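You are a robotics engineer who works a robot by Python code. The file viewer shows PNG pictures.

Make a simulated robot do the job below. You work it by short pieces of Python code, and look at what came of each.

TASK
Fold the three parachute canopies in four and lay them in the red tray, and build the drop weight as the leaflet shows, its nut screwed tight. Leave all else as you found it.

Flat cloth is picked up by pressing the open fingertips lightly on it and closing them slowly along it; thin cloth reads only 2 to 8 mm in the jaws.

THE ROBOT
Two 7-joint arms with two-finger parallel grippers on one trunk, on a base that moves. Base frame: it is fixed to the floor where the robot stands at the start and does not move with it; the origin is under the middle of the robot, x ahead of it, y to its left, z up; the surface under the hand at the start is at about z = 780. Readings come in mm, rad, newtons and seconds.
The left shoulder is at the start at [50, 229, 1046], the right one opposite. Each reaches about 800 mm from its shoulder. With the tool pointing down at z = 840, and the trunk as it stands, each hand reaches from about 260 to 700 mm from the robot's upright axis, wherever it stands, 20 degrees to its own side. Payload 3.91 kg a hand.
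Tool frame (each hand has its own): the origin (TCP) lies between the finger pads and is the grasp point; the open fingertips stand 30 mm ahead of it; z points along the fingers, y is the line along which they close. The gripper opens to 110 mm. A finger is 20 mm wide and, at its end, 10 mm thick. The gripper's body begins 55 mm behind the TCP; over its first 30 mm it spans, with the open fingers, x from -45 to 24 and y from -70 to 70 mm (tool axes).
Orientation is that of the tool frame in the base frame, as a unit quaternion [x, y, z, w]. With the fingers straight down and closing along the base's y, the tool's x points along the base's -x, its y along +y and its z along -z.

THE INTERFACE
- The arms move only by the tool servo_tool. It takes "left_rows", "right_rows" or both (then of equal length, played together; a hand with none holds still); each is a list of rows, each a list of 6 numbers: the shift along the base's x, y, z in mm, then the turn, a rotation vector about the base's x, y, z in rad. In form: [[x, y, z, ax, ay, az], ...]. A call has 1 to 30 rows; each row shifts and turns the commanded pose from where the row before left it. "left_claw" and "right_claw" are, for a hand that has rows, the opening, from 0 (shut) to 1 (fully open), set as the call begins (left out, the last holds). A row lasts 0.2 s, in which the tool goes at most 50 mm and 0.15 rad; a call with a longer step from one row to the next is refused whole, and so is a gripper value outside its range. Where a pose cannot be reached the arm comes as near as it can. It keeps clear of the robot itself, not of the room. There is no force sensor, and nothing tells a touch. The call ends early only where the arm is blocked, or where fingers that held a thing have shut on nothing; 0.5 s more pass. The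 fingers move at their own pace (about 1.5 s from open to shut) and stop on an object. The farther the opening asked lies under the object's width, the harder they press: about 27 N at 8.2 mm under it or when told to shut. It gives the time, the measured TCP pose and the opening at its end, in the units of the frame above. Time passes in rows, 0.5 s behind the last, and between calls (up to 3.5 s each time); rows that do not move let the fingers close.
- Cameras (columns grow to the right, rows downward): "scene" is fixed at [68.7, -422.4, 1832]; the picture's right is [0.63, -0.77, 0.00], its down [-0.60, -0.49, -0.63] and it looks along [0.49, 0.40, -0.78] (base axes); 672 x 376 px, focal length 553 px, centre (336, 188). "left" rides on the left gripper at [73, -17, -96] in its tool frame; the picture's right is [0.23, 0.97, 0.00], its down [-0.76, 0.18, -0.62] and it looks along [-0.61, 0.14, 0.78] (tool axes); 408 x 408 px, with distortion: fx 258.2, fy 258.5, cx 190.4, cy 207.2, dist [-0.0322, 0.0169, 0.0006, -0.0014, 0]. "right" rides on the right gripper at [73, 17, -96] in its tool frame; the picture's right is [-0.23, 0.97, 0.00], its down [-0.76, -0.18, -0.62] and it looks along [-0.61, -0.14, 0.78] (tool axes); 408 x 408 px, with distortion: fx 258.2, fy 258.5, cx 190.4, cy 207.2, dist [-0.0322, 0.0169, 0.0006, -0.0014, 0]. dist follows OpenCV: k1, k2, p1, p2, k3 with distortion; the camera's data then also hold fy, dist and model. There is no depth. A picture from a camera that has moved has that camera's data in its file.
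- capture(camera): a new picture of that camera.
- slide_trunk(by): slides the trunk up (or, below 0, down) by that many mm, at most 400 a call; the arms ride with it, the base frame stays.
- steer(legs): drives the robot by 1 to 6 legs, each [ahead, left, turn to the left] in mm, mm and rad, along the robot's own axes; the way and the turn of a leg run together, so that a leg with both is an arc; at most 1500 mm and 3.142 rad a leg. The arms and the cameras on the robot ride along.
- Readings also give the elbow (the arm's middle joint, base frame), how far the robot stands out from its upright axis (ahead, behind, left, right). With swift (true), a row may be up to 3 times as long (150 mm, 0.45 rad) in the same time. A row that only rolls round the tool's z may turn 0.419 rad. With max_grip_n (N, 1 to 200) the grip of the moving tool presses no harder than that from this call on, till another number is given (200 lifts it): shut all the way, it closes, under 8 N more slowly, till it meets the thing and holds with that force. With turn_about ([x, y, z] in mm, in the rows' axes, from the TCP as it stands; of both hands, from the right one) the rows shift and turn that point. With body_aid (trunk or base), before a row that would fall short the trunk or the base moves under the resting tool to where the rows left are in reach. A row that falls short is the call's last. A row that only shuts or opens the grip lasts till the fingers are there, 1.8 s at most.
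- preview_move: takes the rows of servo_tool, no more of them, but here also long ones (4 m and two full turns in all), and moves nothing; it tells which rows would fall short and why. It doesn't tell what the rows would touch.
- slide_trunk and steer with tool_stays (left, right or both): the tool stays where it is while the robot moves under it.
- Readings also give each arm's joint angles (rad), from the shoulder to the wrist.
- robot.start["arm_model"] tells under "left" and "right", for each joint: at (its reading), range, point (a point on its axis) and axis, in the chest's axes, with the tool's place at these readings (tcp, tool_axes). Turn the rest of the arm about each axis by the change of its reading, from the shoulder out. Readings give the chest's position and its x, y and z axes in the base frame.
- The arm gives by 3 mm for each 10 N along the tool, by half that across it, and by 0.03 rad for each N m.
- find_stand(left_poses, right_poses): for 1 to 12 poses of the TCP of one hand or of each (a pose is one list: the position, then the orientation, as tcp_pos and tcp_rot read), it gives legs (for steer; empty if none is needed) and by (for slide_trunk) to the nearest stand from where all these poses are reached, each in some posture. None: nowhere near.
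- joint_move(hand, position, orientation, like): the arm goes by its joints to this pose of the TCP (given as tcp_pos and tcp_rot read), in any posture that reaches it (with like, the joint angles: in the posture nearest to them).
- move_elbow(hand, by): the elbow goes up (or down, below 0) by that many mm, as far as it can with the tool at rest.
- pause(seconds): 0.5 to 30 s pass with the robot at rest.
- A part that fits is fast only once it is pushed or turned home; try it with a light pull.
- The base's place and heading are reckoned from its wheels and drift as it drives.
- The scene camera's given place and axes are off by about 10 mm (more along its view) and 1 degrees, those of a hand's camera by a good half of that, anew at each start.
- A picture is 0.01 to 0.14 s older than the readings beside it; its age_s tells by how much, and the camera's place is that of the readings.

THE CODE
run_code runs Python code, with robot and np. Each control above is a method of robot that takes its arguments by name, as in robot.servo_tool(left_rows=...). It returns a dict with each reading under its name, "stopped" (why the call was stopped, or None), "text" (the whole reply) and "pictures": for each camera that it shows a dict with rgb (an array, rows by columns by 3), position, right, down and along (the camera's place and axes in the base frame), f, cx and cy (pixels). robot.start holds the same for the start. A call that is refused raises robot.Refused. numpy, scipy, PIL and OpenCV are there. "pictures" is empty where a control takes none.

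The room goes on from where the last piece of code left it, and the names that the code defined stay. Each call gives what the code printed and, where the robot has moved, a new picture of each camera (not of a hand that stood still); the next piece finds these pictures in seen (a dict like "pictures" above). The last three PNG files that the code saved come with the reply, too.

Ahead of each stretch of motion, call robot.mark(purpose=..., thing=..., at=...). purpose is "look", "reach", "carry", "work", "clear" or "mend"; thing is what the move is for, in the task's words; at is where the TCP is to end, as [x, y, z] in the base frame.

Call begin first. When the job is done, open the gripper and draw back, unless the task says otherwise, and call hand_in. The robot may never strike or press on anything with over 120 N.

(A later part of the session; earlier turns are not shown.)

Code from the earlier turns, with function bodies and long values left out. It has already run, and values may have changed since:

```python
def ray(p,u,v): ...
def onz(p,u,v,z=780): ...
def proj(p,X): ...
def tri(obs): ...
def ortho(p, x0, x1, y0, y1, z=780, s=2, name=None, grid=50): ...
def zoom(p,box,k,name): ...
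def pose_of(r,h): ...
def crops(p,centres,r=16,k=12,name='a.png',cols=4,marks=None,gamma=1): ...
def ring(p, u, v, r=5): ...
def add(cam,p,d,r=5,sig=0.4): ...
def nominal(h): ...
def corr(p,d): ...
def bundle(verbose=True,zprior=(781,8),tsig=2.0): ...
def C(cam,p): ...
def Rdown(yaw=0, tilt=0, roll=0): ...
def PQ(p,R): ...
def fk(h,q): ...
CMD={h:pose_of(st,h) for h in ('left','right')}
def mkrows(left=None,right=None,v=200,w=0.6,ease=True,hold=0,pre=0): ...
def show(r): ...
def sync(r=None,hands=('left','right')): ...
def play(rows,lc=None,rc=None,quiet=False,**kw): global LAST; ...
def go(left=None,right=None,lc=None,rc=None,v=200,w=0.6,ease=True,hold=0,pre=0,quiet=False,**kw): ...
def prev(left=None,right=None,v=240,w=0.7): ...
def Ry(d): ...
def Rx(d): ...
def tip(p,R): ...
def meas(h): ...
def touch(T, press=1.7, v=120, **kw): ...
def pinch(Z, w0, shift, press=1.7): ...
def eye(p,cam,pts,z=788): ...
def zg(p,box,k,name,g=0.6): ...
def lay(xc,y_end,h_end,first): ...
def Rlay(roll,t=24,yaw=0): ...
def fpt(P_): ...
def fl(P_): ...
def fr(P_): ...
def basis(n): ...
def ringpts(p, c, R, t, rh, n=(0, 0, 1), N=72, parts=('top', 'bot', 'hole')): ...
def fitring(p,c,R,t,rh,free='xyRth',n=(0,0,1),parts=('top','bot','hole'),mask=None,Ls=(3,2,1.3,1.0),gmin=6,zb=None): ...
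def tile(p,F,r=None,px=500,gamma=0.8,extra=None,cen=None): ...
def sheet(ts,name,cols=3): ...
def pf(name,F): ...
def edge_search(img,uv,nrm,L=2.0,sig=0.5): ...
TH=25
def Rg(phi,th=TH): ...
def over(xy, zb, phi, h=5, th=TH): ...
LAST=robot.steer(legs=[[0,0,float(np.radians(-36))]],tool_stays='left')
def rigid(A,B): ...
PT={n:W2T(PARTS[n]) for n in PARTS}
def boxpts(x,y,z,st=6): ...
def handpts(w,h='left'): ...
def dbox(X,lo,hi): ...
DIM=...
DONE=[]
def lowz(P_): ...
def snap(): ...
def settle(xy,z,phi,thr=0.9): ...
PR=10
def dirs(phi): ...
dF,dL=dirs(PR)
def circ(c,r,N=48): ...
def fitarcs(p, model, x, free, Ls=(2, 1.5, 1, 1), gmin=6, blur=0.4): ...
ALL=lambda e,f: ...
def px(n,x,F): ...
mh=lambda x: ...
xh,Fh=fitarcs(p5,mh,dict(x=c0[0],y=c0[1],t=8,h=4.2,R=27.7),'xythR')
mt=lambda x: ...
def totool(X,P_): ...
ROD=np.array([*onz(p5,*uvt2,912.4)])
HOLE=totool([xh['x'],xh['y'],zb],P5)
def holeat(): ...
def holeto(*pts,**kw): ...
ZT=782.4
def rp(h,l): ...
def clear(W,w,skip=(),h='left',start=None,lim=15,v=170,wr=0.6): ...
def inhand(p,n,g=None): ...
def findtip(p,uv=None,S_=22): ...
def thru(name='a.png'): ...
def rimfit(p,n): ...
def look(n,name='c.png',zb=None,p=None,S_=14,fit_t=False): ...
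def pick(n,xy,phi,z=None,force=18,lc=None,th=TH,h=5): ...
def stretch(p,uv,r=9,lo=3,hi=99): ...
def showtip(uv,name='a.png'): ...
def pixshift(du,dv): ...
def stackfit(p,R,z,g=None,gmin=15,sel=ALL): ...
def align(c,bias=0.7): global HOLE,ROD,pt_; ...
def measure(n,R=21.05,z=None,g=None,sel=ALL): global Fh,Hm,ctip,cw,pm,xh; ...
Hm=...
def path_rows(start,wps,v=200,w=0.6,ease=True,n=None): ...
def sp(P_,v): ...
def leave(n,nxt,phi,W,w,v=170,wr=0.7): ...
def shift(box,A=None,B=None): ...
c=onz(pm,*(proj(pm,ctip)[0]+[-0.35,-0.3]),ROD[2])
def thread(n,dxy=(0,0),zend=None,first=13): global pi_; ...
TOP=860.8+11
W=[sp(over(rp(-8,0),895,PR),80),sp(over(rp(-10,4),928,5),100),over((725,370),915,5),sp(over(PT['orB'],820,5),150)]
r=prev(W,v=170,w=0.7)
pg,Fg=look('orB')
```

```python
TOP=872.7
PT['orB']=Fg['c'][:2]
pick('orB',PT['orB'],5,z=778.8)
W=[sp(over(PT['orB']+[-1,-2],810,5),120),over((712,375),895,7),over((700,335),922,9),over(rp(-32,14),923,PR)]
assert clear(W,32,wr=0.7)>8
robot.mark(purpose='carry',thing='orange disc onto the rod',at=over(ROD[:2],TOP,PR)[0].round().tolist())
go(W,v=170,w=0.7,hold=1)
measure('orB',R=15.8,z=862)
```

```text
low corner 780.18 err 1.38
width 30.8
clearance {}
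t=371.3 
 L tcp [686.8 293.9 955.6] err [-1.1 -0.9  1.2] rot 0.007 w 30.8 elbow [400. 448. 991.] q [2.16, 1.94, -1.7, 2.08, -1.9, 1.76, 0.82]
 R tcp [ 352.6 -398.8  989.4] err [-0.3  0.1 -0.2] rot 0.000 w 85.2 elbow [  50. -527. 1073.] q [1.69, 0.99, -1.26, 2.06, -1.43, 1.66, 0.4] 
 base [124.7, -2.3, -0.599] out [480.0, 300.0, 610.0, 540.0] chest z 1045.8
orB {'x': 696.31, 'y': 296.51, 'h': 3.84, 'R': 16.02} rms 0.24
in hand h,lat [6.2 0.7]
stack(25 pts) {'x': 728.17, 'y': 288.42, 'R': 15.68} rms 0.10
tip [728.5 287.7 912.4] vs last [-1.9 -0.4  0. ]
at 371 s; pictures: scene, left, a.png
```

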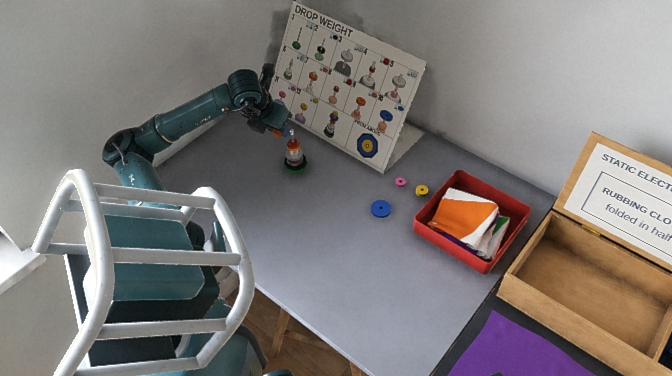

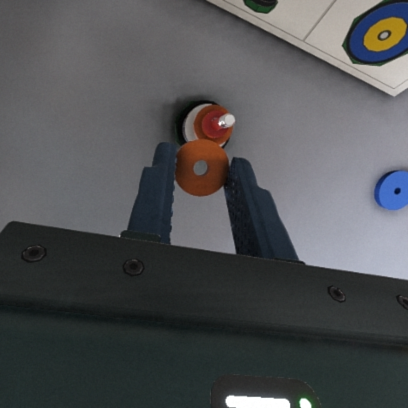

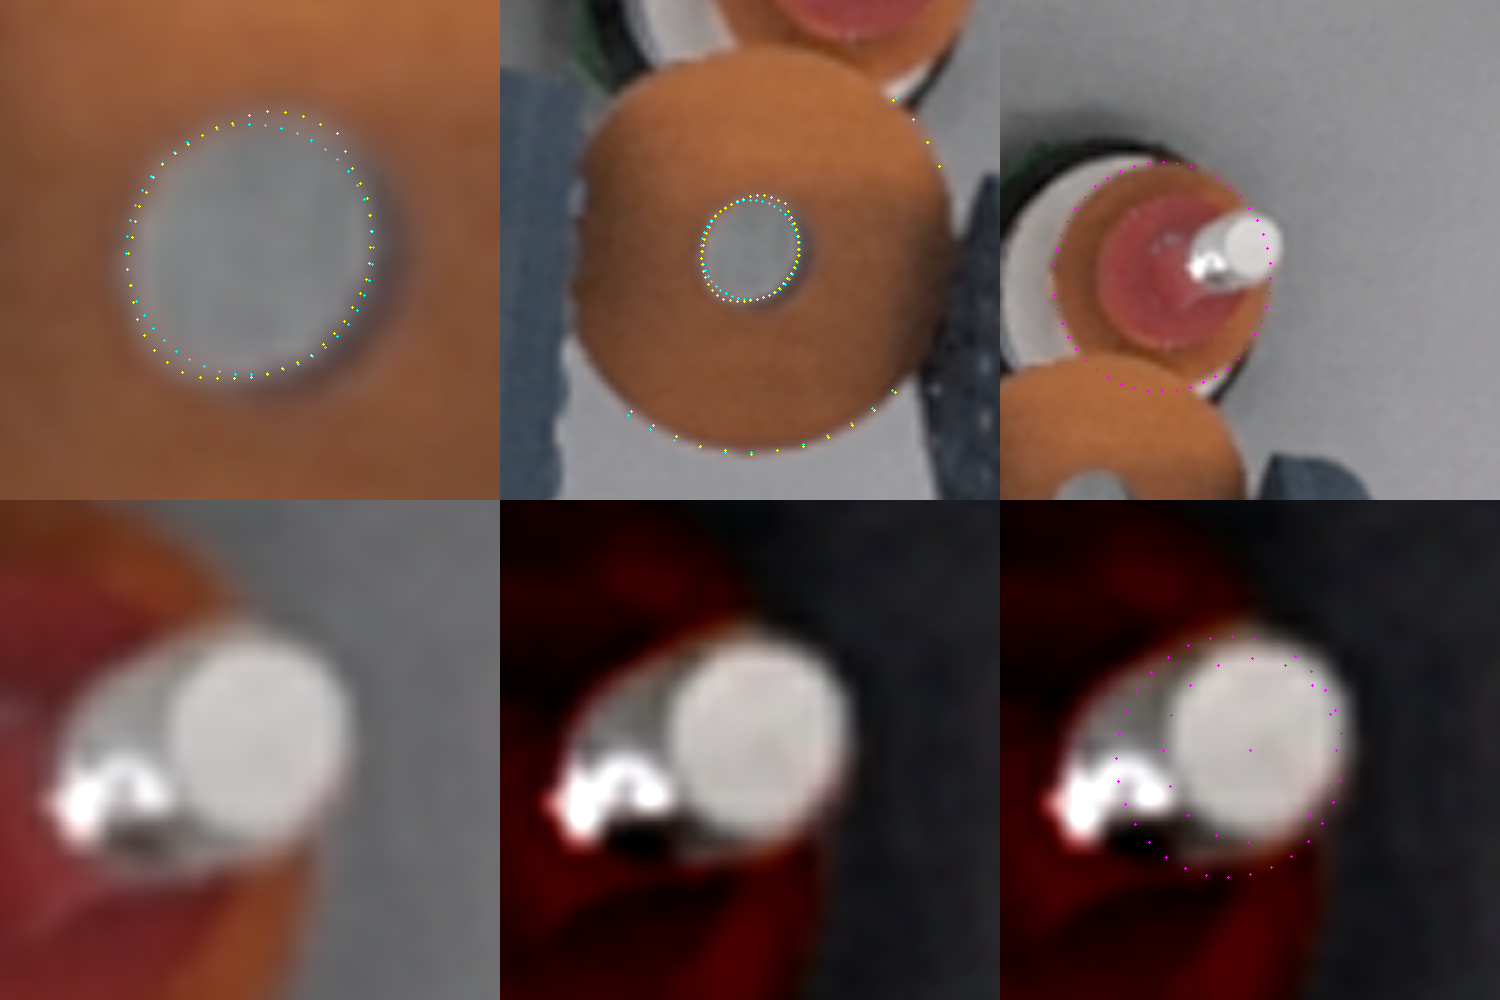

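```python
def lens(n):
    global Hm,xh,Fh
    Pm=pose_of(LAST,'left');zb=lowz(Pm);t=DIM[n][1]
    x,F=fitarcs(pm,lambda x:[(np.array([x['x'],x['y'],zb+t]),x['h'],lambda e,f:f>0.25),(np.array([x['x'],x['y'],zb]),x['h'],lambda e,f:f<-0.25)],dict(x=xh['x'],y=xh['y'],h=4.35),'xyh',Ls=(1.5,1,1));px('lens',x,F)
    low=Pm[0]+Pm[1]@[-10,0,30];print('in hand',((np.array([x['x'],x['y']])-low[:2])@np.array([dF,dL]).T).round(2))
    xh=dict(x,R=xh['R']);Fh=F;Hm=totool([x['x'],x['y'],zb],Pm)
lens('orB');xh['R']=15.7
c=onz(pm,*(proj(pm,ctip)[0]+[0.5,-0.6]),ROD[2])
align(c)
```

```text
lens {'x': 696.16, 'y': 295.81, 'h': 4.46} rms 0.08
in hand [6.  0.1]
hole-tip [1.2 0.8 2.9]
at 372 s; pictures: scene, left, b.png
```

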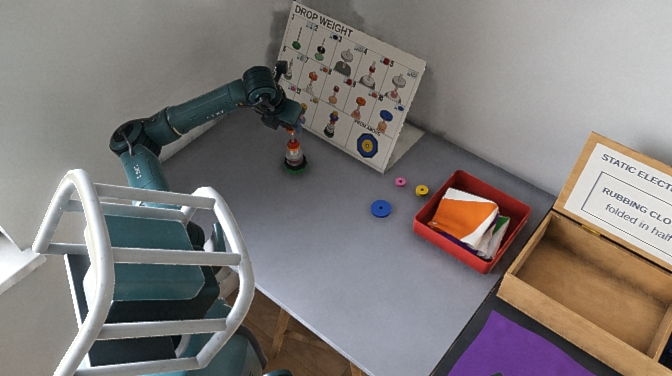

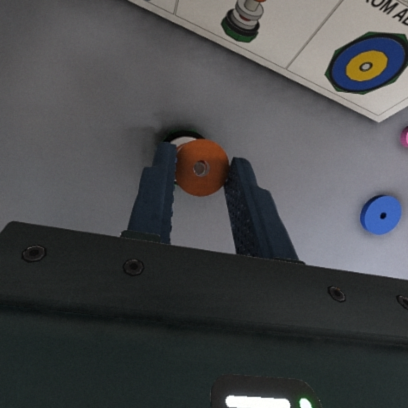

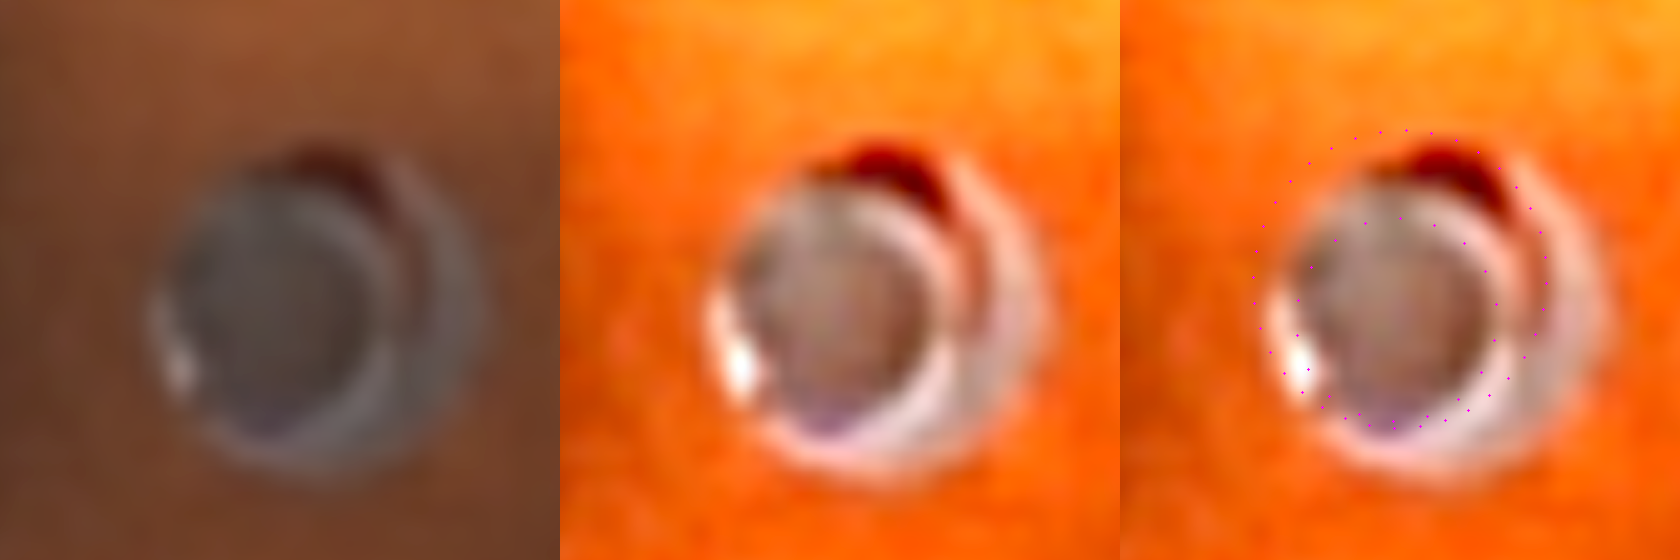

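```python
thread('orB',dxy=pixshift(0.3,2.0))
ROD[:2]=holeat()[:2];TOP=872.7+8;OFF=np.array([-10,8,0.])
W=[sp(over(rp(-10,0),902,PR),80),sp(over(rp(-16,-4),930,PR),100),over((725,200),925,5),over((750,70),860,-3),sp(over(PT['blue'],820,-5),150)]
r=prev(W,v=190,w=0.7);assert 'every row' in r['text']
assert clear([over(PT['blue'],782,-5)],66,skip=['blue'],start=W[-1][:2],lim=25)>8
leave('orB','blue',-5,W,66,v=190)
DIM['blue']=(49.5,8)
pg,Fg=look('blue')
```

```text
err z -0.9 shift in fingers [0.1 0.1] w 30.8 30.8
t=374.4 
 L tcp [719.8 285.8 905.8] err [-0.5 -0.2  1. ] rot 0.004 w 30.8 elbow [409. 446. 999.] q [2.1, 1.9, -1.86, 2.0, -1.97, 1.56, 0.85]
 R tcp [ 352.6 -398.8  989.4] err [-0.3  0.1 -0.2] rot 0.000 w 85.2 elbow [  50. -528. 1073.] q [1.69, 0.99, -1.26, 2.06, -1.43, 1.66, 0.4] 
 base [124.7, -2.3, -0.599] out [480.0, 300.0, 620.0, 540.0] chest z 1045.9
hole [729.2 287.5 874.4]
every row is in reach
clearance {}
clearance {}
open 65.6
t=378.3 
 L tcp [747.6  30.7 852. ] err [-0.7 -0.4  0.6] rot 0.005 w 65.6 elbow [ 565.  315. 1076.] q [1.86, 1.17, -1.99, 1.89, -1.94, 1.25, 1.31]
 R tcp [ 352.6 -398.7  989.5] err [-0.3  0.2 -0.1] rot 0.000 w 85.2 elbow [  50. -527. 1073.] q [1.69, 0.99, -1.26, 2.06, -1.42, 1.66, 0.4] 
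 base [124.7, -2.3, -0.599] out [530.0, 300.0, 580.0, 540.0] chest z 1045.6
blue c [756.99, 30.3, 790.4] D 49.45 t 8.00 hole 8.31 rms 0.07 {'top': 72, 'hole': 36}
  shift [ 0.1 -0. ]
at 378 s; pictures: scene, left, b.png, c.png
```

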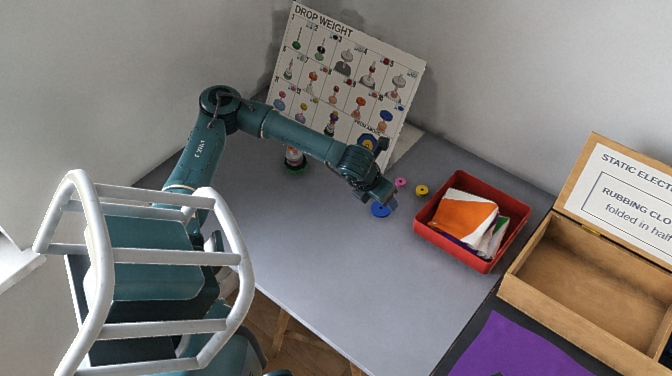

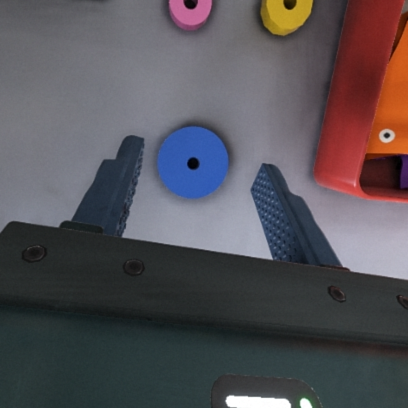

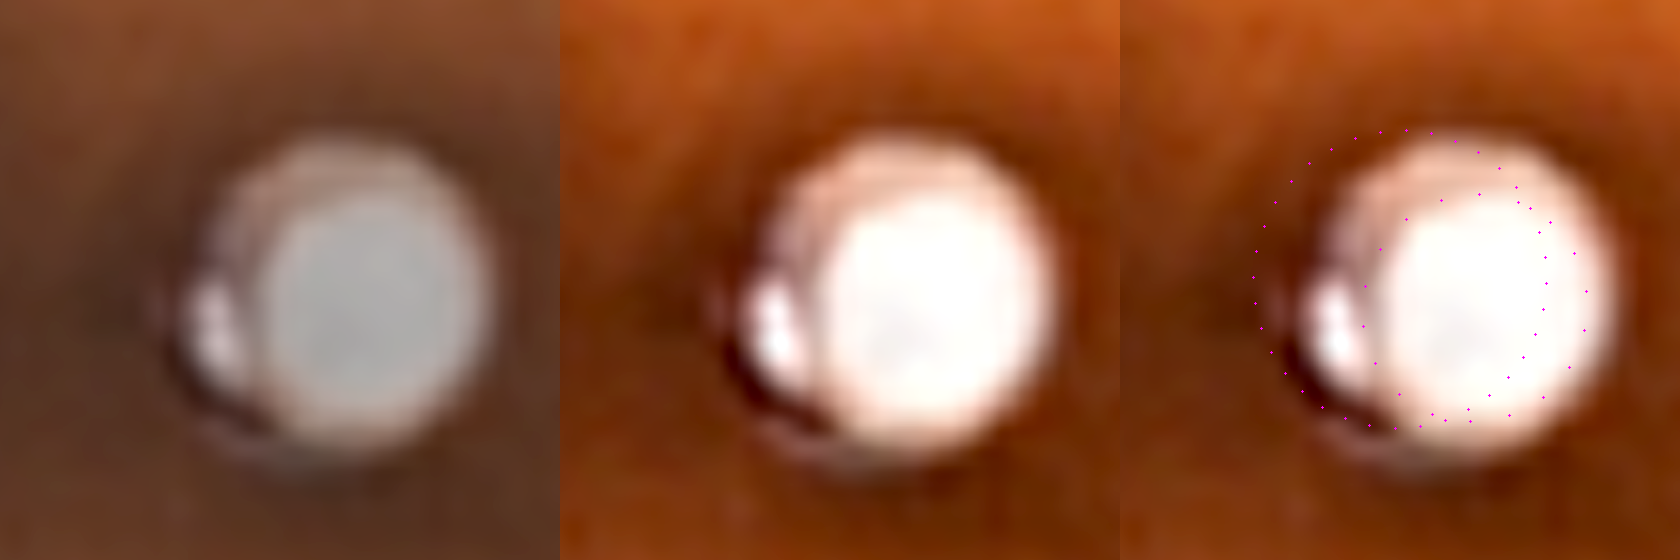

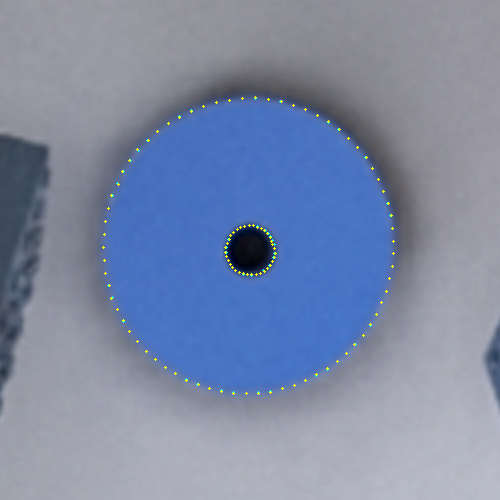

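```python
TOP=881.5
PT['blue']=Fg['c'][:2]
PT['pink']=onz(pg,190.5,2,792)[:2];PT['nut']=onz(pg,290,2.5,795.5)[:2];print(PT['pink'],PT['nut'])
pick('blue',PT['blue'],-5,z=781.3)
W=[sp(over(PT['blue']+[-2,2],808,-5),120),over((720,140),895,2),over((700,215),921,8),over(rp(-36,-16),923,PR)]
assert clear(W,50,wr=0.7,v=190)>8
robot.mark(purpose='carry',thing='blue disc onto the rod',at=over(ROD[:2],TOP,PR)[0].round().tolist())
go(W,v=190,w=0.7,hold=1)
measure('blue',R=15.8,z=TOP);lens('blue')
```

```text
[853.   43.2] [861.1 -17.3]
low corner 783.01 err 1.71
width 49.1
clearance {}
t=383.0 
 L tcp [686.9 264.1 955.6] err [-1.2  0.1  1.2] rot 0.006 w 49.1 elbow [ 416.  443. 1002.] q [2.16, 1.88, -1.73, 2.12, -1.89, 1.76, 0.92]
 R tcp [ 352.6 -398.9  989.2] err [-0.3  0.  -0.4] rot 0.000 w 85.2 elbow [  50. -528. 1074.] q [1.68, 0.99, -1.26, 2.07, -1.43, 1.66, 0.4] 
 base [124.7, -2.3, -0.599] out [480.0, 300.0, 580.0, 540.0] chest z 1046.7
blue {'x': 696.85, 'y': 266.77, 'h': 3.79, 'R': 24.94} rms 0.19
in hand h,lat [6.8 0.8]
stack(30 pts) {'x': 727.96, 'y': 287.82, 'R': 16.02} rms 0.15
tip [728.1 287.4 912.4] vs last [-1.1 -0.2  0. ]
lens {'x': 696.66, 'y': 266.05, 'h': 4.44} rms 0.08
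in hand [6.5 0.1]
at 383 s; pictures: scene, left, a.png
```

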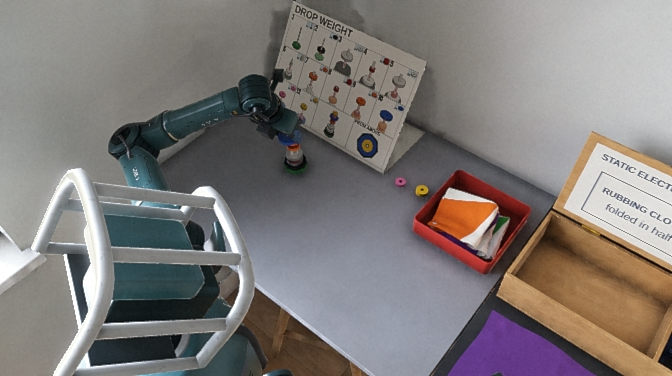

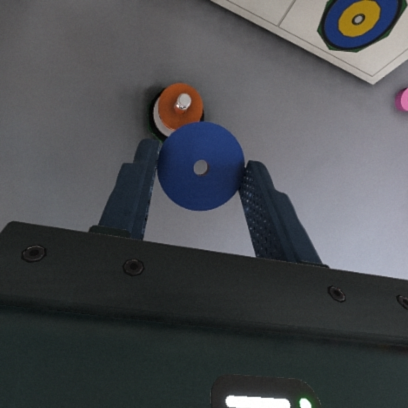

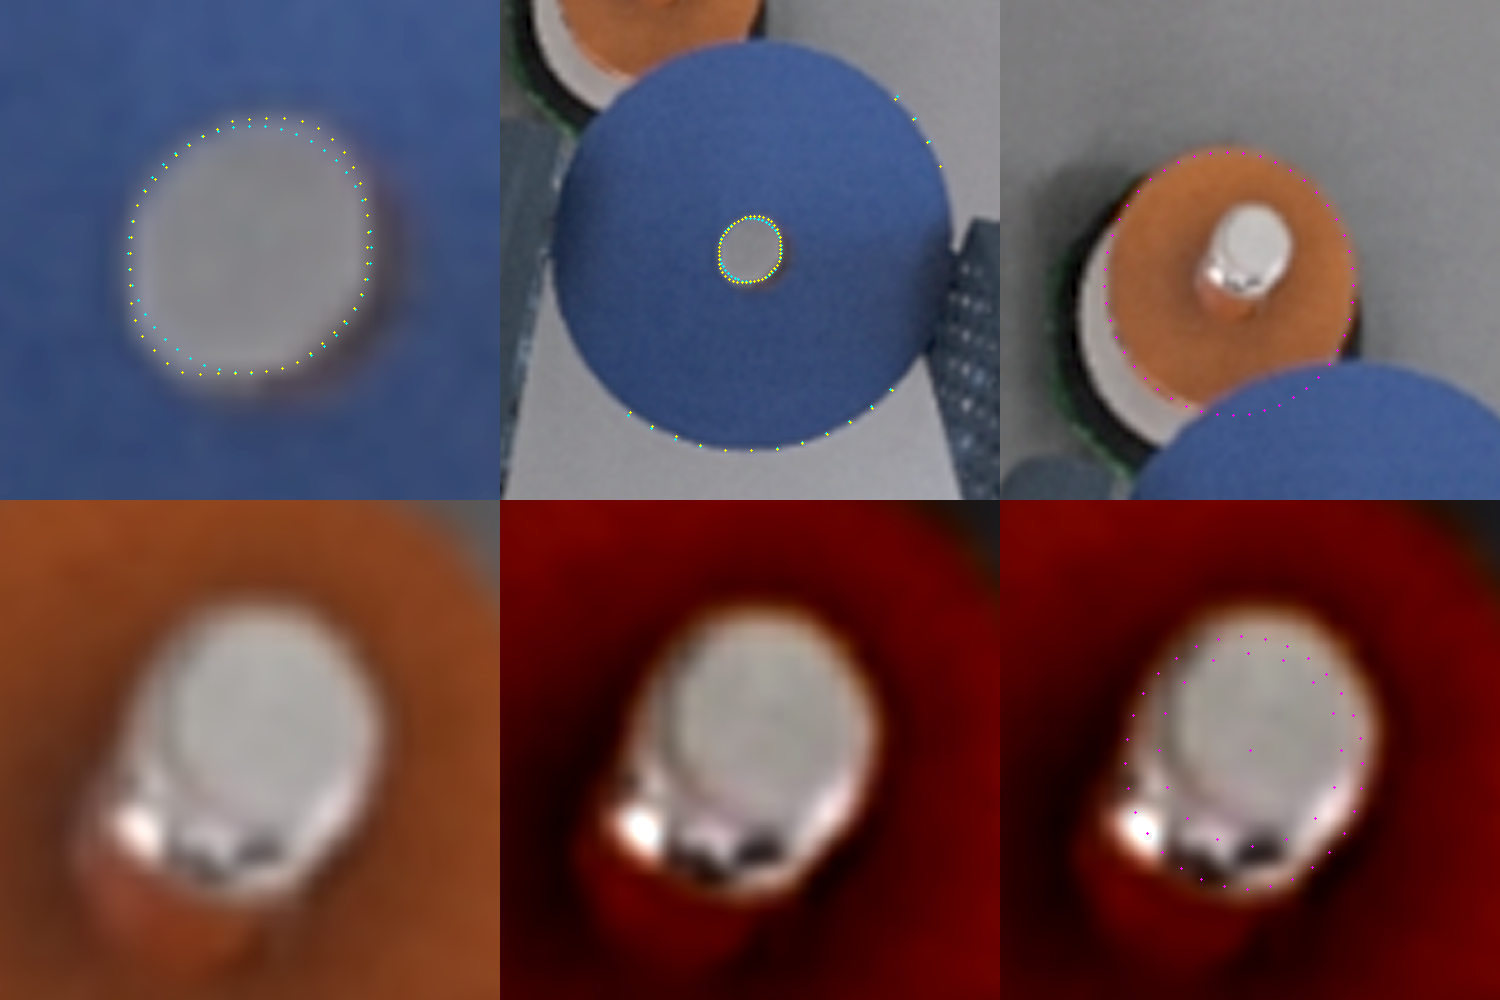

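```python
def align(c,bias=0.7,exp=(-0.2,0.2,0.3)):
    global ROD,HOLE,pt_
    ROD=np.array([*(np.array(c[:2])+bias*dF),ROD[2]]);HOLE=Hm
    e=meas('left')-CMD['left'][0]-np.array(exp)
    holeto(ROD+[0,0,3.2]+0.8*e,v=90,hold=1,quiet=True);print('hole-tip',(holeat()-ROD).round(2));pt_=thru('b.png')
xh['R']=24.7
c=onz(pm,*(proj(pm,ctip)[0]+[0.9,-1.5]),ROD[2])
align(c,bias=0.4)
```

```text
hole-tip [-0.8 -0.5  4.1]
at 384 s; pictures: scene, left, b.png
```

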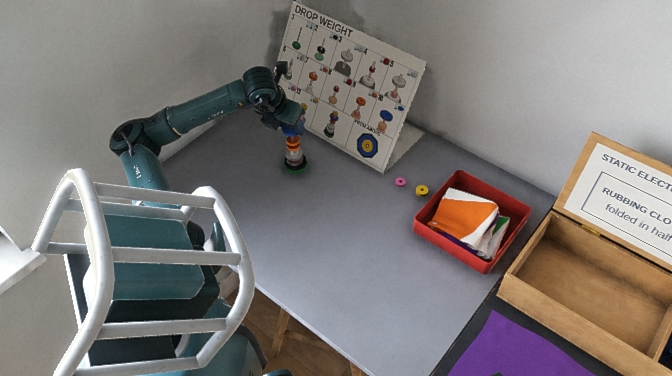

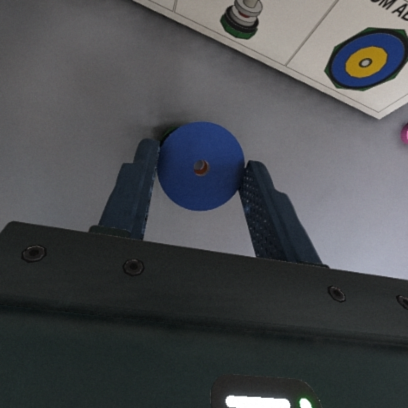

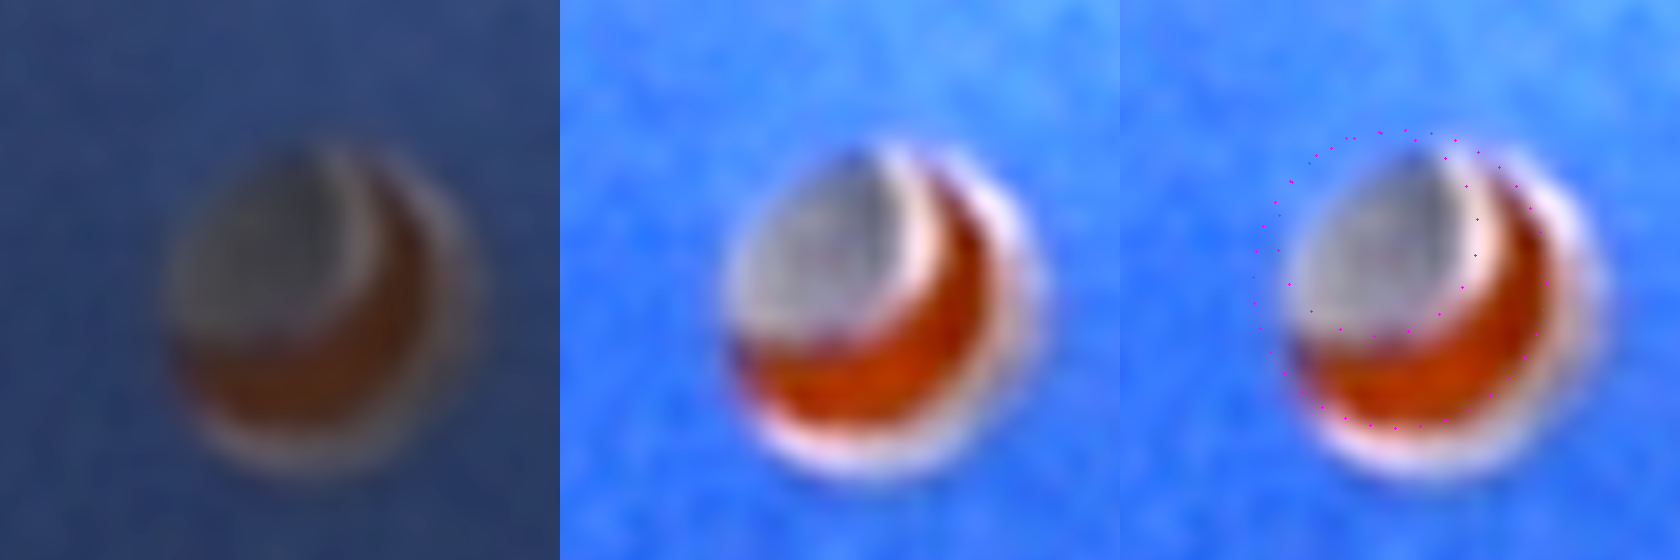

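```python
thread('blue',dxy=pixshift(-1.15,-2.5))
ROD[:2]=holeat()[:2];TOP=881.5+8;RS=25
W=[sp(over(rp(-10,0),908,PR),70),sp(over(rp(-18,-2),932,PR),90),over((735,200),925,12),over((810,70),860,20),sp(over(PT['pink'],820,20),150)]
r=prev(W,v=190,w=0.7);assert 'every row' in r['text']
assert clear([over(PT['pink'],782,20)],40,skip=['pink'],start=W[-1][:2],lim=25)>5
leave('blue','pink',20,W,70,v=190)
pg,Fg=look('pink')
```

```text
err z -0.39 shift in fingers [0.1 0.1] w 49.1 49.1
t=386.5 
 L tcp [719.6 285.8 913.9] err [-1.7 -0.5  1.3] rot 0.004 w 49.1 elbow [ 411.  445. 1000.] q [2.11, 1.9, -1.84, 2.0, -1.96, 1.58, 0.84]
 R tcp [ 352.6 -398.8  989.4] err [-0.3  0.1 -0.2] rot 0.000 w 85.2 elbow [  50. -528. 1074.] q [1.68, 0.99, -1.26, 2.06, -1.43, 1.66, 0.4] 
 base [124.7, -2.3, -0.599] out [480.0, 300.0, 620.0, 540.0] chest z 1046.6
hole [729.5 287.8 882.5]
every row is in reach
clearance {'leaflet/fing': 17.1, 'nut/fing': 7.6, 'tray/body': 24.0}
clearance {}
open 70.2
t=390.5 
 L tcp [843.6  39.7 851.9] err [-1.3 -0.6  0.5] rot 0.007 w 70.2 elbow [ 593.  250. 1076.] q [1.76, 0.95, -1.93, 1.39, -1.86, 1.32, 1.44]
 R tcp [ 352.6 -398.8  989.4] err [-0.3  0.1 -0.2] rot 0.000 w 85.2 elbow [  50. -528. 1073.] q [1.68, 0.99, -1.26, 2.06, -1.43, 1.66, 0.4] 
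 base [124.7, -2.3, -0.599] out [620.0, 300.0, 540.0, 540.0] chest z 1046.1
pink c [854.11, 42.47, 791.4] D 25.84 t 9.00 hole 8.32 rms 0.05 {'top': 48, 'hole': 36}
  shift [ 1.1 -0.8]
at 391 s; pictures: scene, left, b.png, c.png
```

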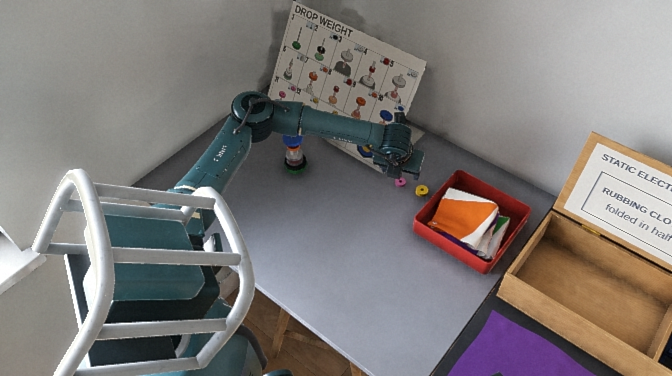

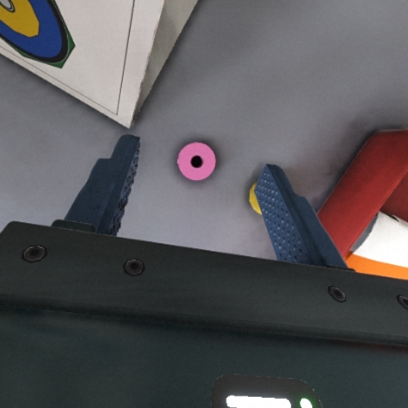

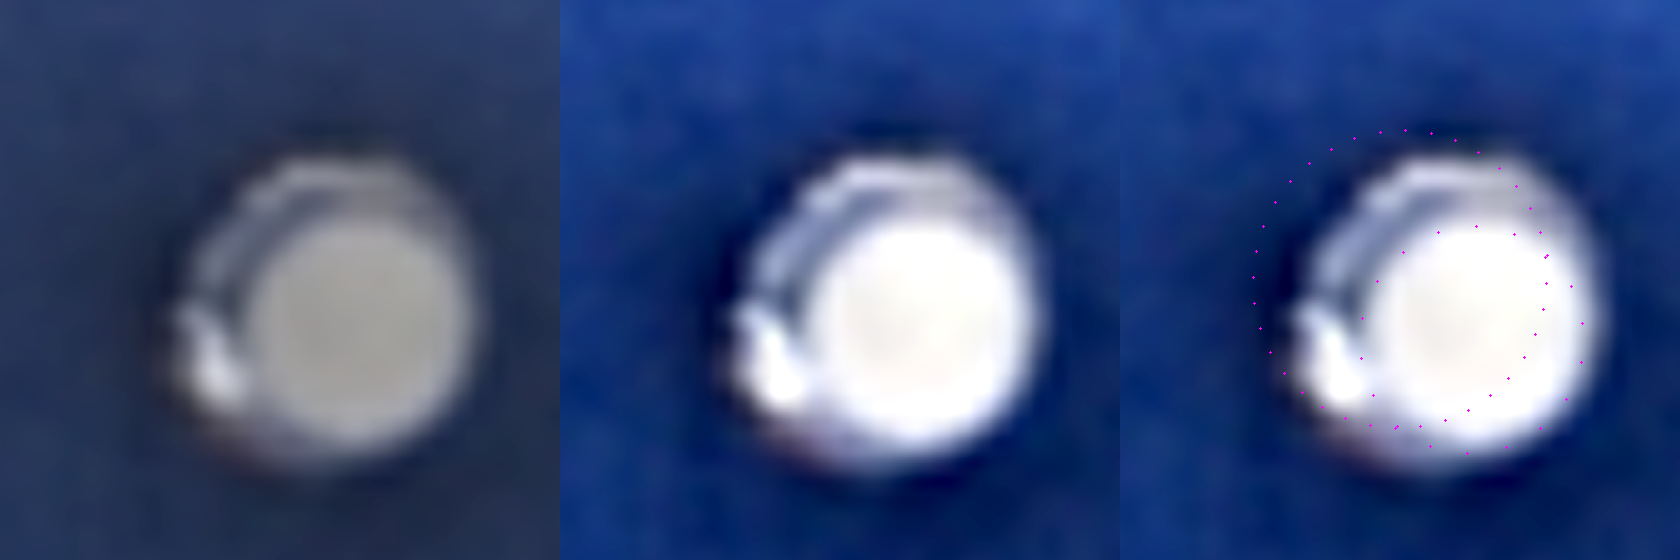

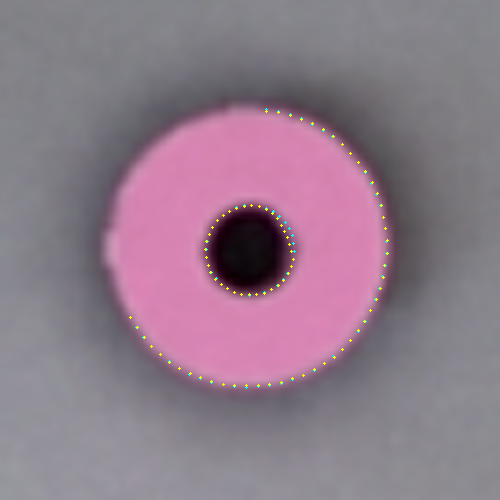

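```python
TOP=890.0
PT['pink']=Fg['c'][:2]
def pick(n,xy,phi,z=None,force=18,lc=None,th=TH,h=5,v1=70):
    z=(ZT-1.8) if z is None else z
    go([sp(over(xy,ZT+max(DIM[n][1]+4,18),phi,h,th),v1),over(xy,z,phi,h,th)],v=60,hold=1,quiet=True,lc=lc)
    for it in range(3):
        e=lowz(pose_of(LAST,'left'))-z;print('low corner',round(z+e,2),'err',round(e,2))
        if e>1.1: break
        z-=1.5;go([over(xy,z,phi,h,th)],v=25,hold=1,quiet=True)
    r=play({'left':[[0.]*6]},lc=0,max_grip_n=force,quiet=True);print('width',r['left_gripper_width'])
    assert abs(r['left_gripper_width']-DIM[n][0]+1)<3.5
    DONE.append(n)
pick('pink',PT['pink'],20,z=781.5,lc=38,v1=28)
W=[sp(over(PT['pink']+[-3,0],812,20),120),over((790,80),870,18),over((722,190),918,12),over(rp(-30,-16),924,PR)]
assert clear(W,26,wr=0.7,v=190)>5
robot.mark(purpose='carry',thing='pink ring onto the rod',at=over(ROD[:2],TOP,PR)[0].round().tolist())
go(W,v=190,w=0.7,hold=1)
measure('pink',R=24.7,z=TOP);lens('pink')
```

```text
low corner 783.79 err 2.29
width 25.2
clearance {'nut/fing': 13.9}
t=395.9 
 L tcp [692.9 265.4 956. ] err [-1.4  0.   0.6] rot 0.006 w 25.2 elbow [ 420.  442. 1001.] q [2.18, 1.87, -1.76, 2.09, -1.9, 1.76, 0.91]
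 R tcp [ 352.5 -398.8  989.1] err [-0.4  0.1 -0.5] rot 0.000 w 85.2 elbow [  50. -528. 1073.] q [1.68, 0.99, -1.26, 2.06, -1.43, 1.66, 0.4] 
 base [124.7, -2.3, -0.599] out [480.0, 300.0, 590.0, 540.0] chest z 1046.2
pink {'x': 702.97, 'y': 268.06, 'h': 3.77, 'R': 12.98} rms 0.18
in hand h,lat [6.8 0.8]
stack(26 pts) {'x': 728.68, 'y': 288.15, 'R': 24.36} rms 0.07
tip [728.8 287.8 912.4] vs last [-0.7 -0.   0. ]
lens {'x': 702.81, 'y': 267.21, 'h': 4.5} rms 0.05
in hand [6.5 0.1]
at 396 s; pictures: scene, left, a.png
```

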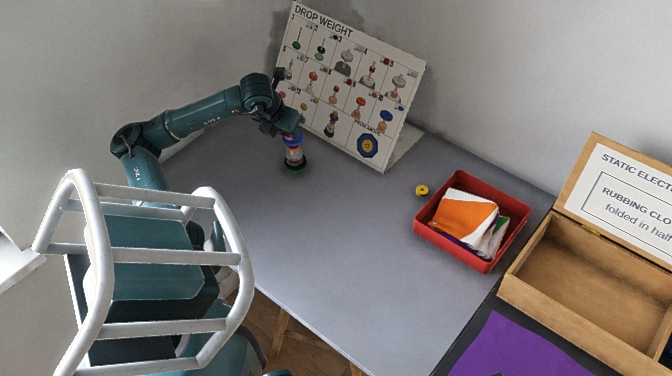

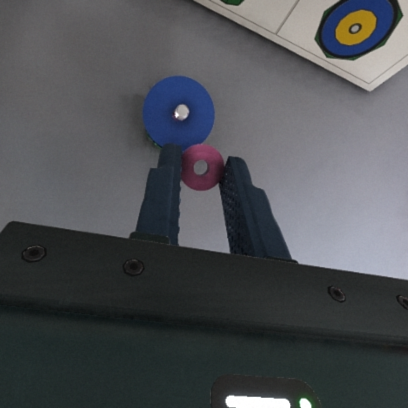

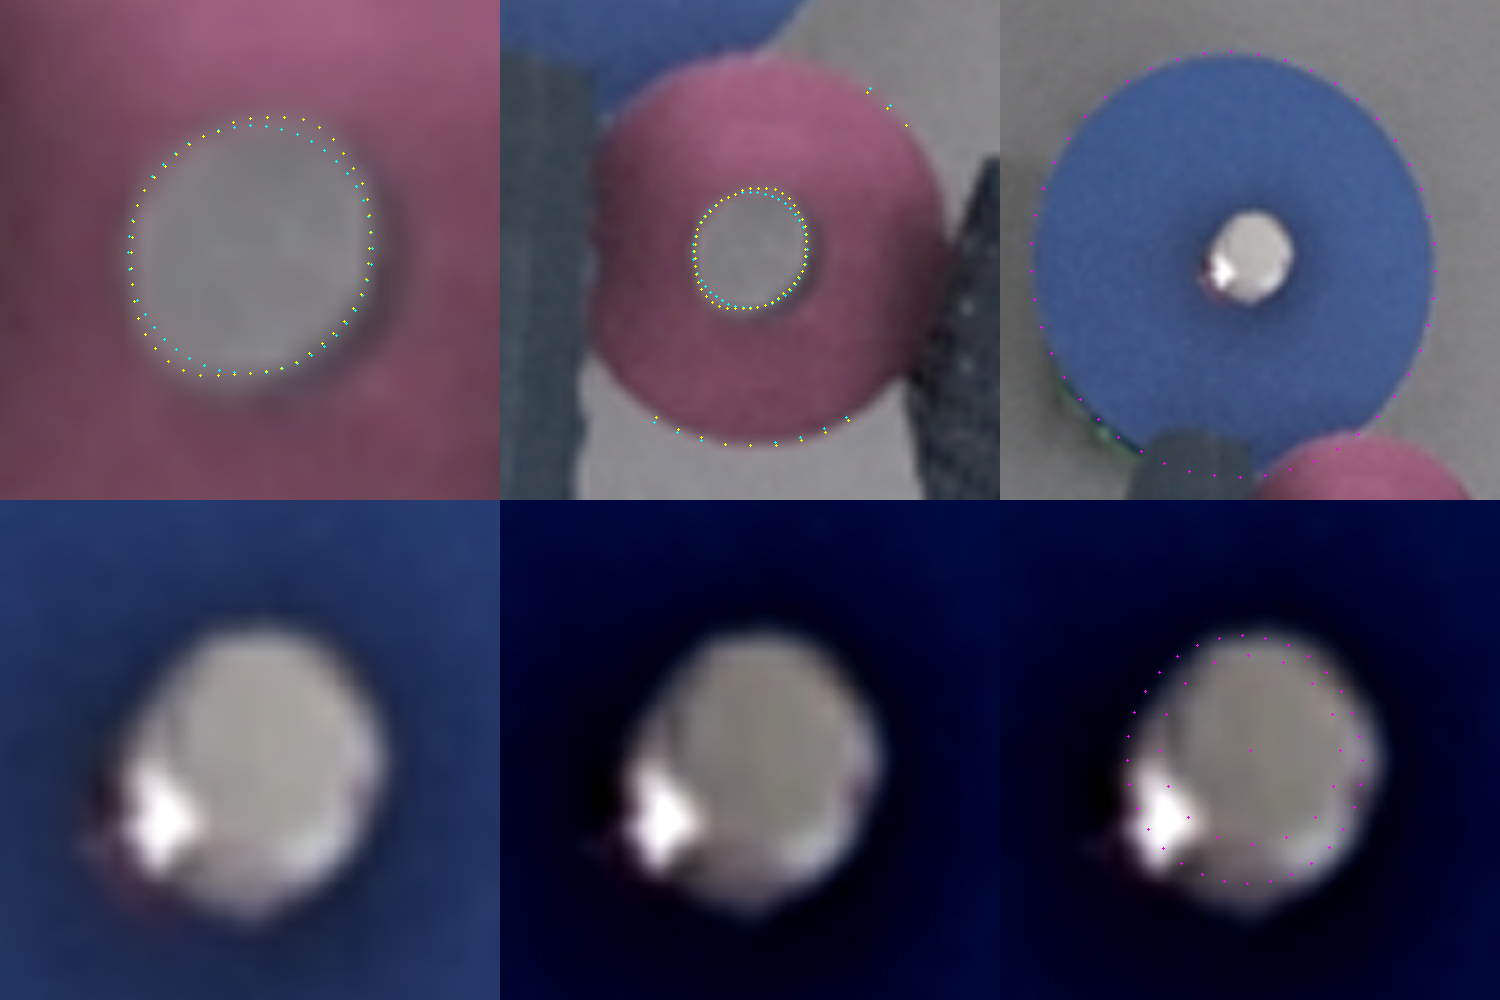

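```python
xh['R']=12.8
c=onz(pm,*(proj(pm,ctip)[0]+[0.7,-0.2]),ROD[2])
align(c,bias=0.6,exp=(-1.1,0,0.6))
```

```text
hole-tip [-0.1 -0.1  3.1]
at 397 s; pictures: scene, left, b.png
```

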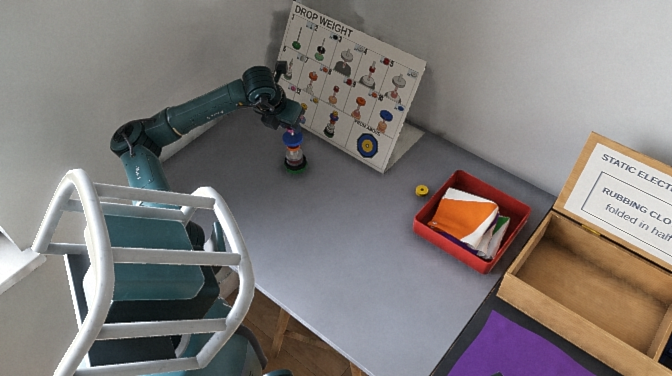

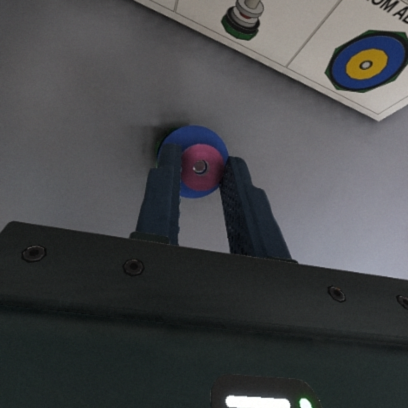

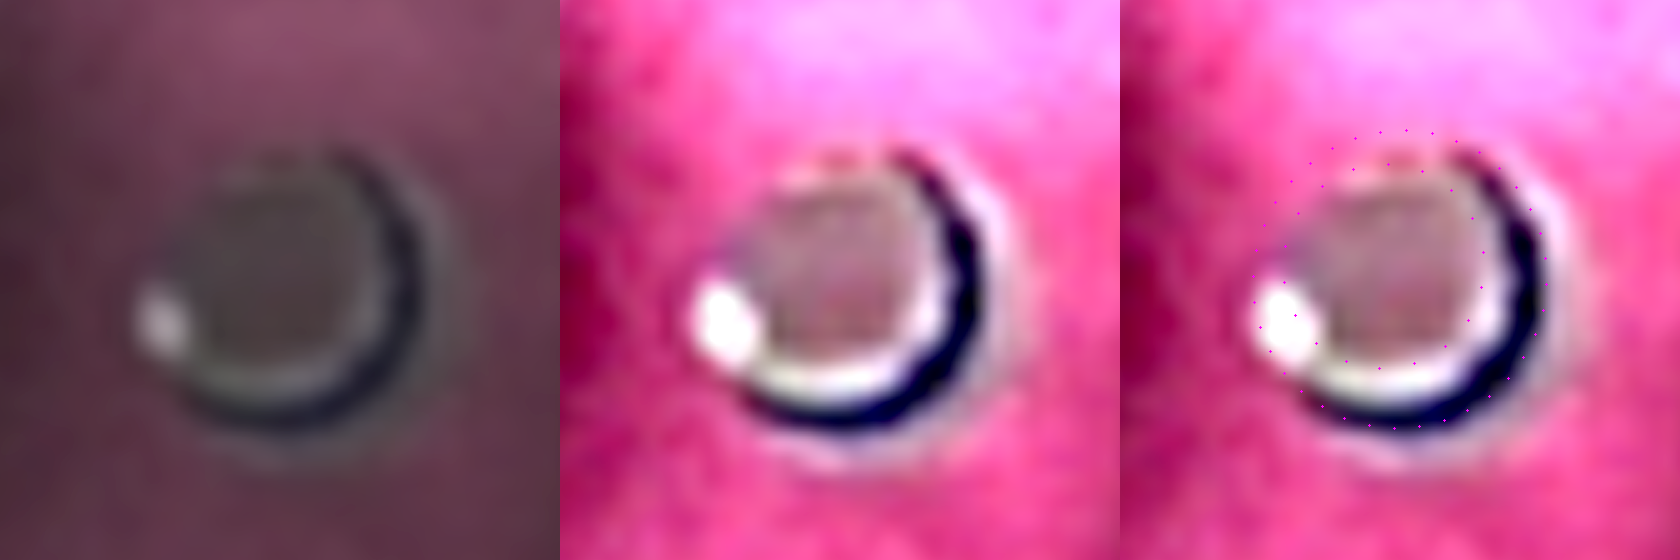

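```python
thread('pink',dxy=(0,0),zend=889.6,first=30);show(LAST)
pk=snap();zg(pk,(150,115,260,225),8,'a.png',0.7)
```

```text
err z 0.48 shift in fingers [-0.1  0. ] w 25.2 25.2
hole [729.8 287.7 890.1]
t=398.4 
 L tcp [719.9 285.9 921.5] err [-1.   0.1  1. ] rot 0.008 w 25.2 elbow [ 413.  445. 1002.] q [2.11, 1.89, -1.81, 1.99, -1.94, 1.6, 0.84]
 R tcp [ 352.6 -398.8  989.4] err [-0.3  0.1 -0.2] rot 0.000 w 85.2 elbow [  50. -528. 1073.] q [1.68, 0.99, -1.26, 2.06, -1.43, 1.66, 0.4] 
 base [124.7, -2.3, -0.599] out [480.0, 300.0, 620.0, 540.0] chest z 1046.1
at 398 s; pictures: scene, left, b.png, a.png
```

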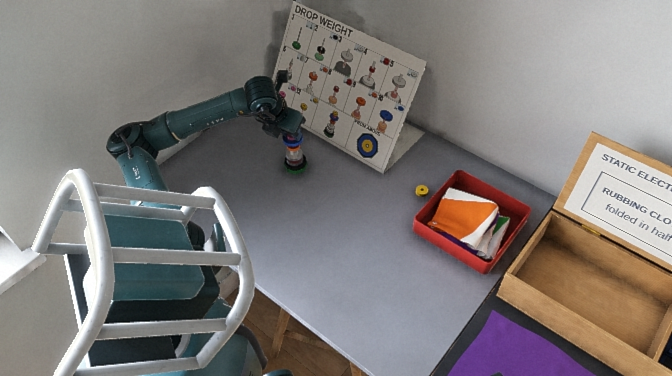

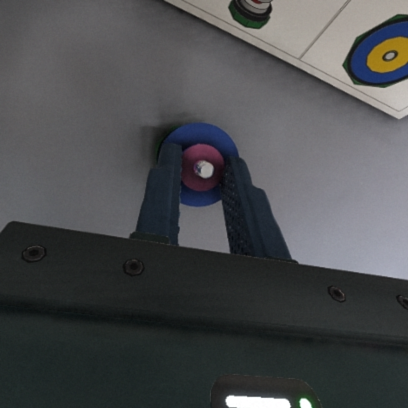

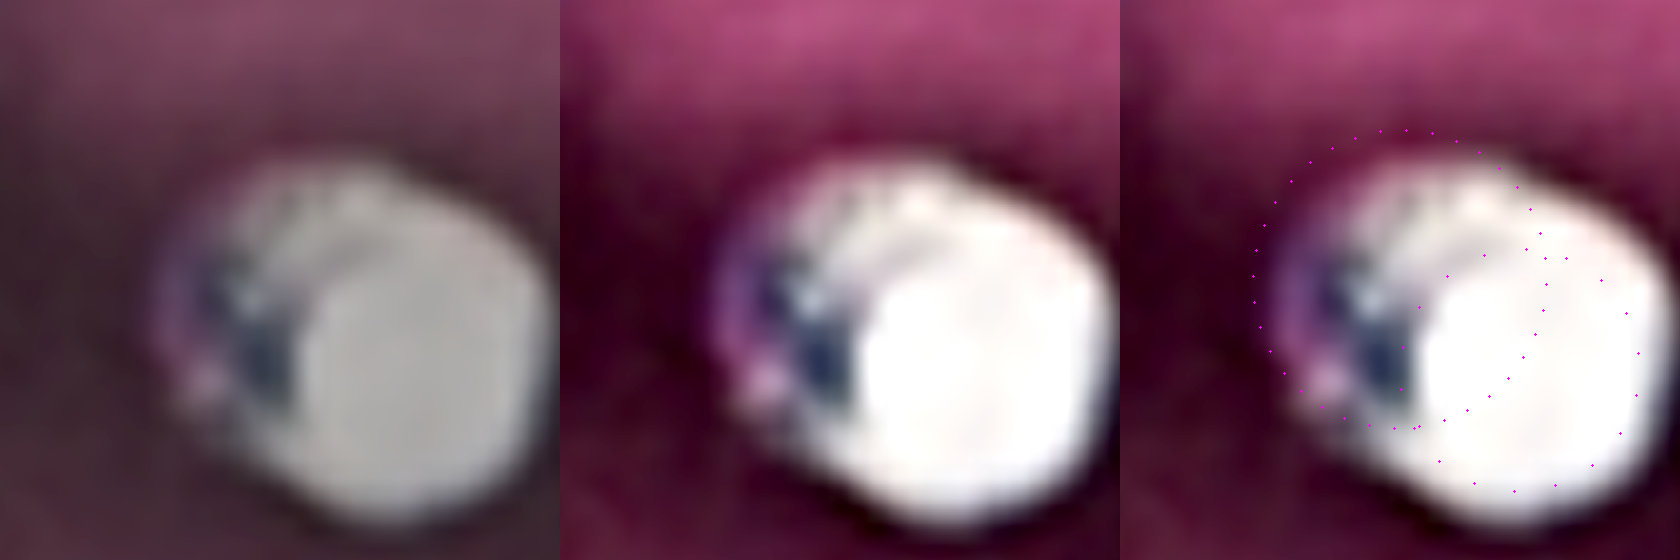

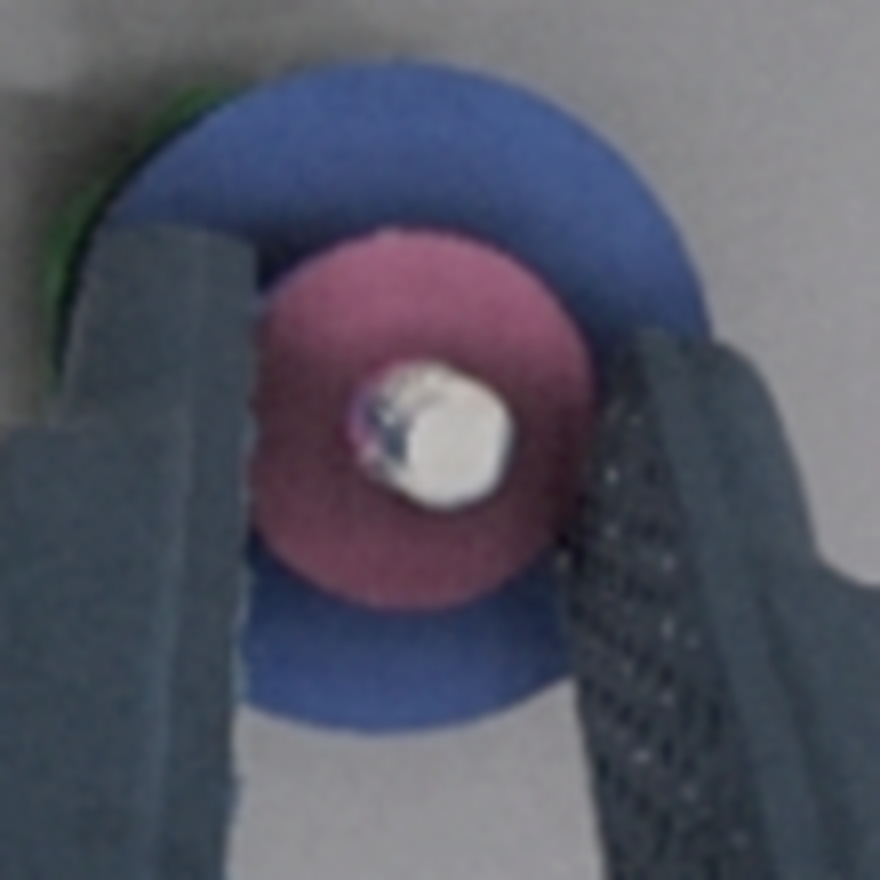

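```python
ROD[:2]=holeat()[:2]
hz=holeat()[2]
sel=lambda e,f:np.abs(e[:,:2]@dL)<0.55
x,F=fitarcs(pk,lambda x:[(np.array([x['x'],x['y'],hz]),x['R'],sel)],dict(x=ROD[0],y=ROD[1],R=24.5),'xyR',Ls=(3,1.5,1));px('blue at hole height',x,F)
x,F=fitarcs(pk,lambda x:[(np.array([x['x'],x['y'],hz+9]),x['R'],sel)],dict(x=ROD[0],y=ROD[1],R=12.7),'xyR',Ls=(2,1.5,1));px('pink',x,F)
zg(pg,(230,160,290,220),8,'a.png',0.8) if False else None
def hold_pose(xy,zb,phi,h,th=62): return over(xy,zb,phi,h,th)
RP=[hold_pose(ROD[:2],785,45,-2),hold_pose(ROD[:2],815,45,70)]
LP=[((*ROD[:2],z),Rdown(y)) for z,y in((930,0),(930,120),(930,240),(960,300))]
r=robot.find_stand(left_poses=[PQ(*p) for p in LP],right_poses=[PQ(*p) for p in RP]);print(r['text'])
W=[sp(over(rp(-8,0),915,PR),70),sp(over(rp(-14,-4),935,PR),90),((745,190,955),Rdown(200,-18)),((835,30,905),Rdown(222,-3)),((*PT['nut'],862),Rdown(225),140)]
r=prev(W+[((*PT['nut'],812),Rdown(225))],v=190,w=0.7)
TOP=898.5;RS=13
clear(W,48,skip=['stack'],v=190,wr=0.7,lim=30);clear([((*PT['nut'],812),Rdown(225))],44,skip=['nut'],start=W[-1][:2],lim=30)
```

```text
blue at hole height {'x': 729.63, 'y': 288.2, 'R': 24.24} rms 0.04
pink {'x': 729.58, 'y': 287.94, 'R': 12.77} rms 0.05
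legs: [[-75.0, 225.0, 0.0], [0.0, 0.0, 0.262]]
by: 0.0
every row is in reach
clearance {'rod/fing': 19.6, 'tray/fing': 17.0, 'stack/fing': 18.8}
clearance {'tray/fing': 10.9, 'leaflet/cam': 13.1}
at 398 s; pictures: scene
```

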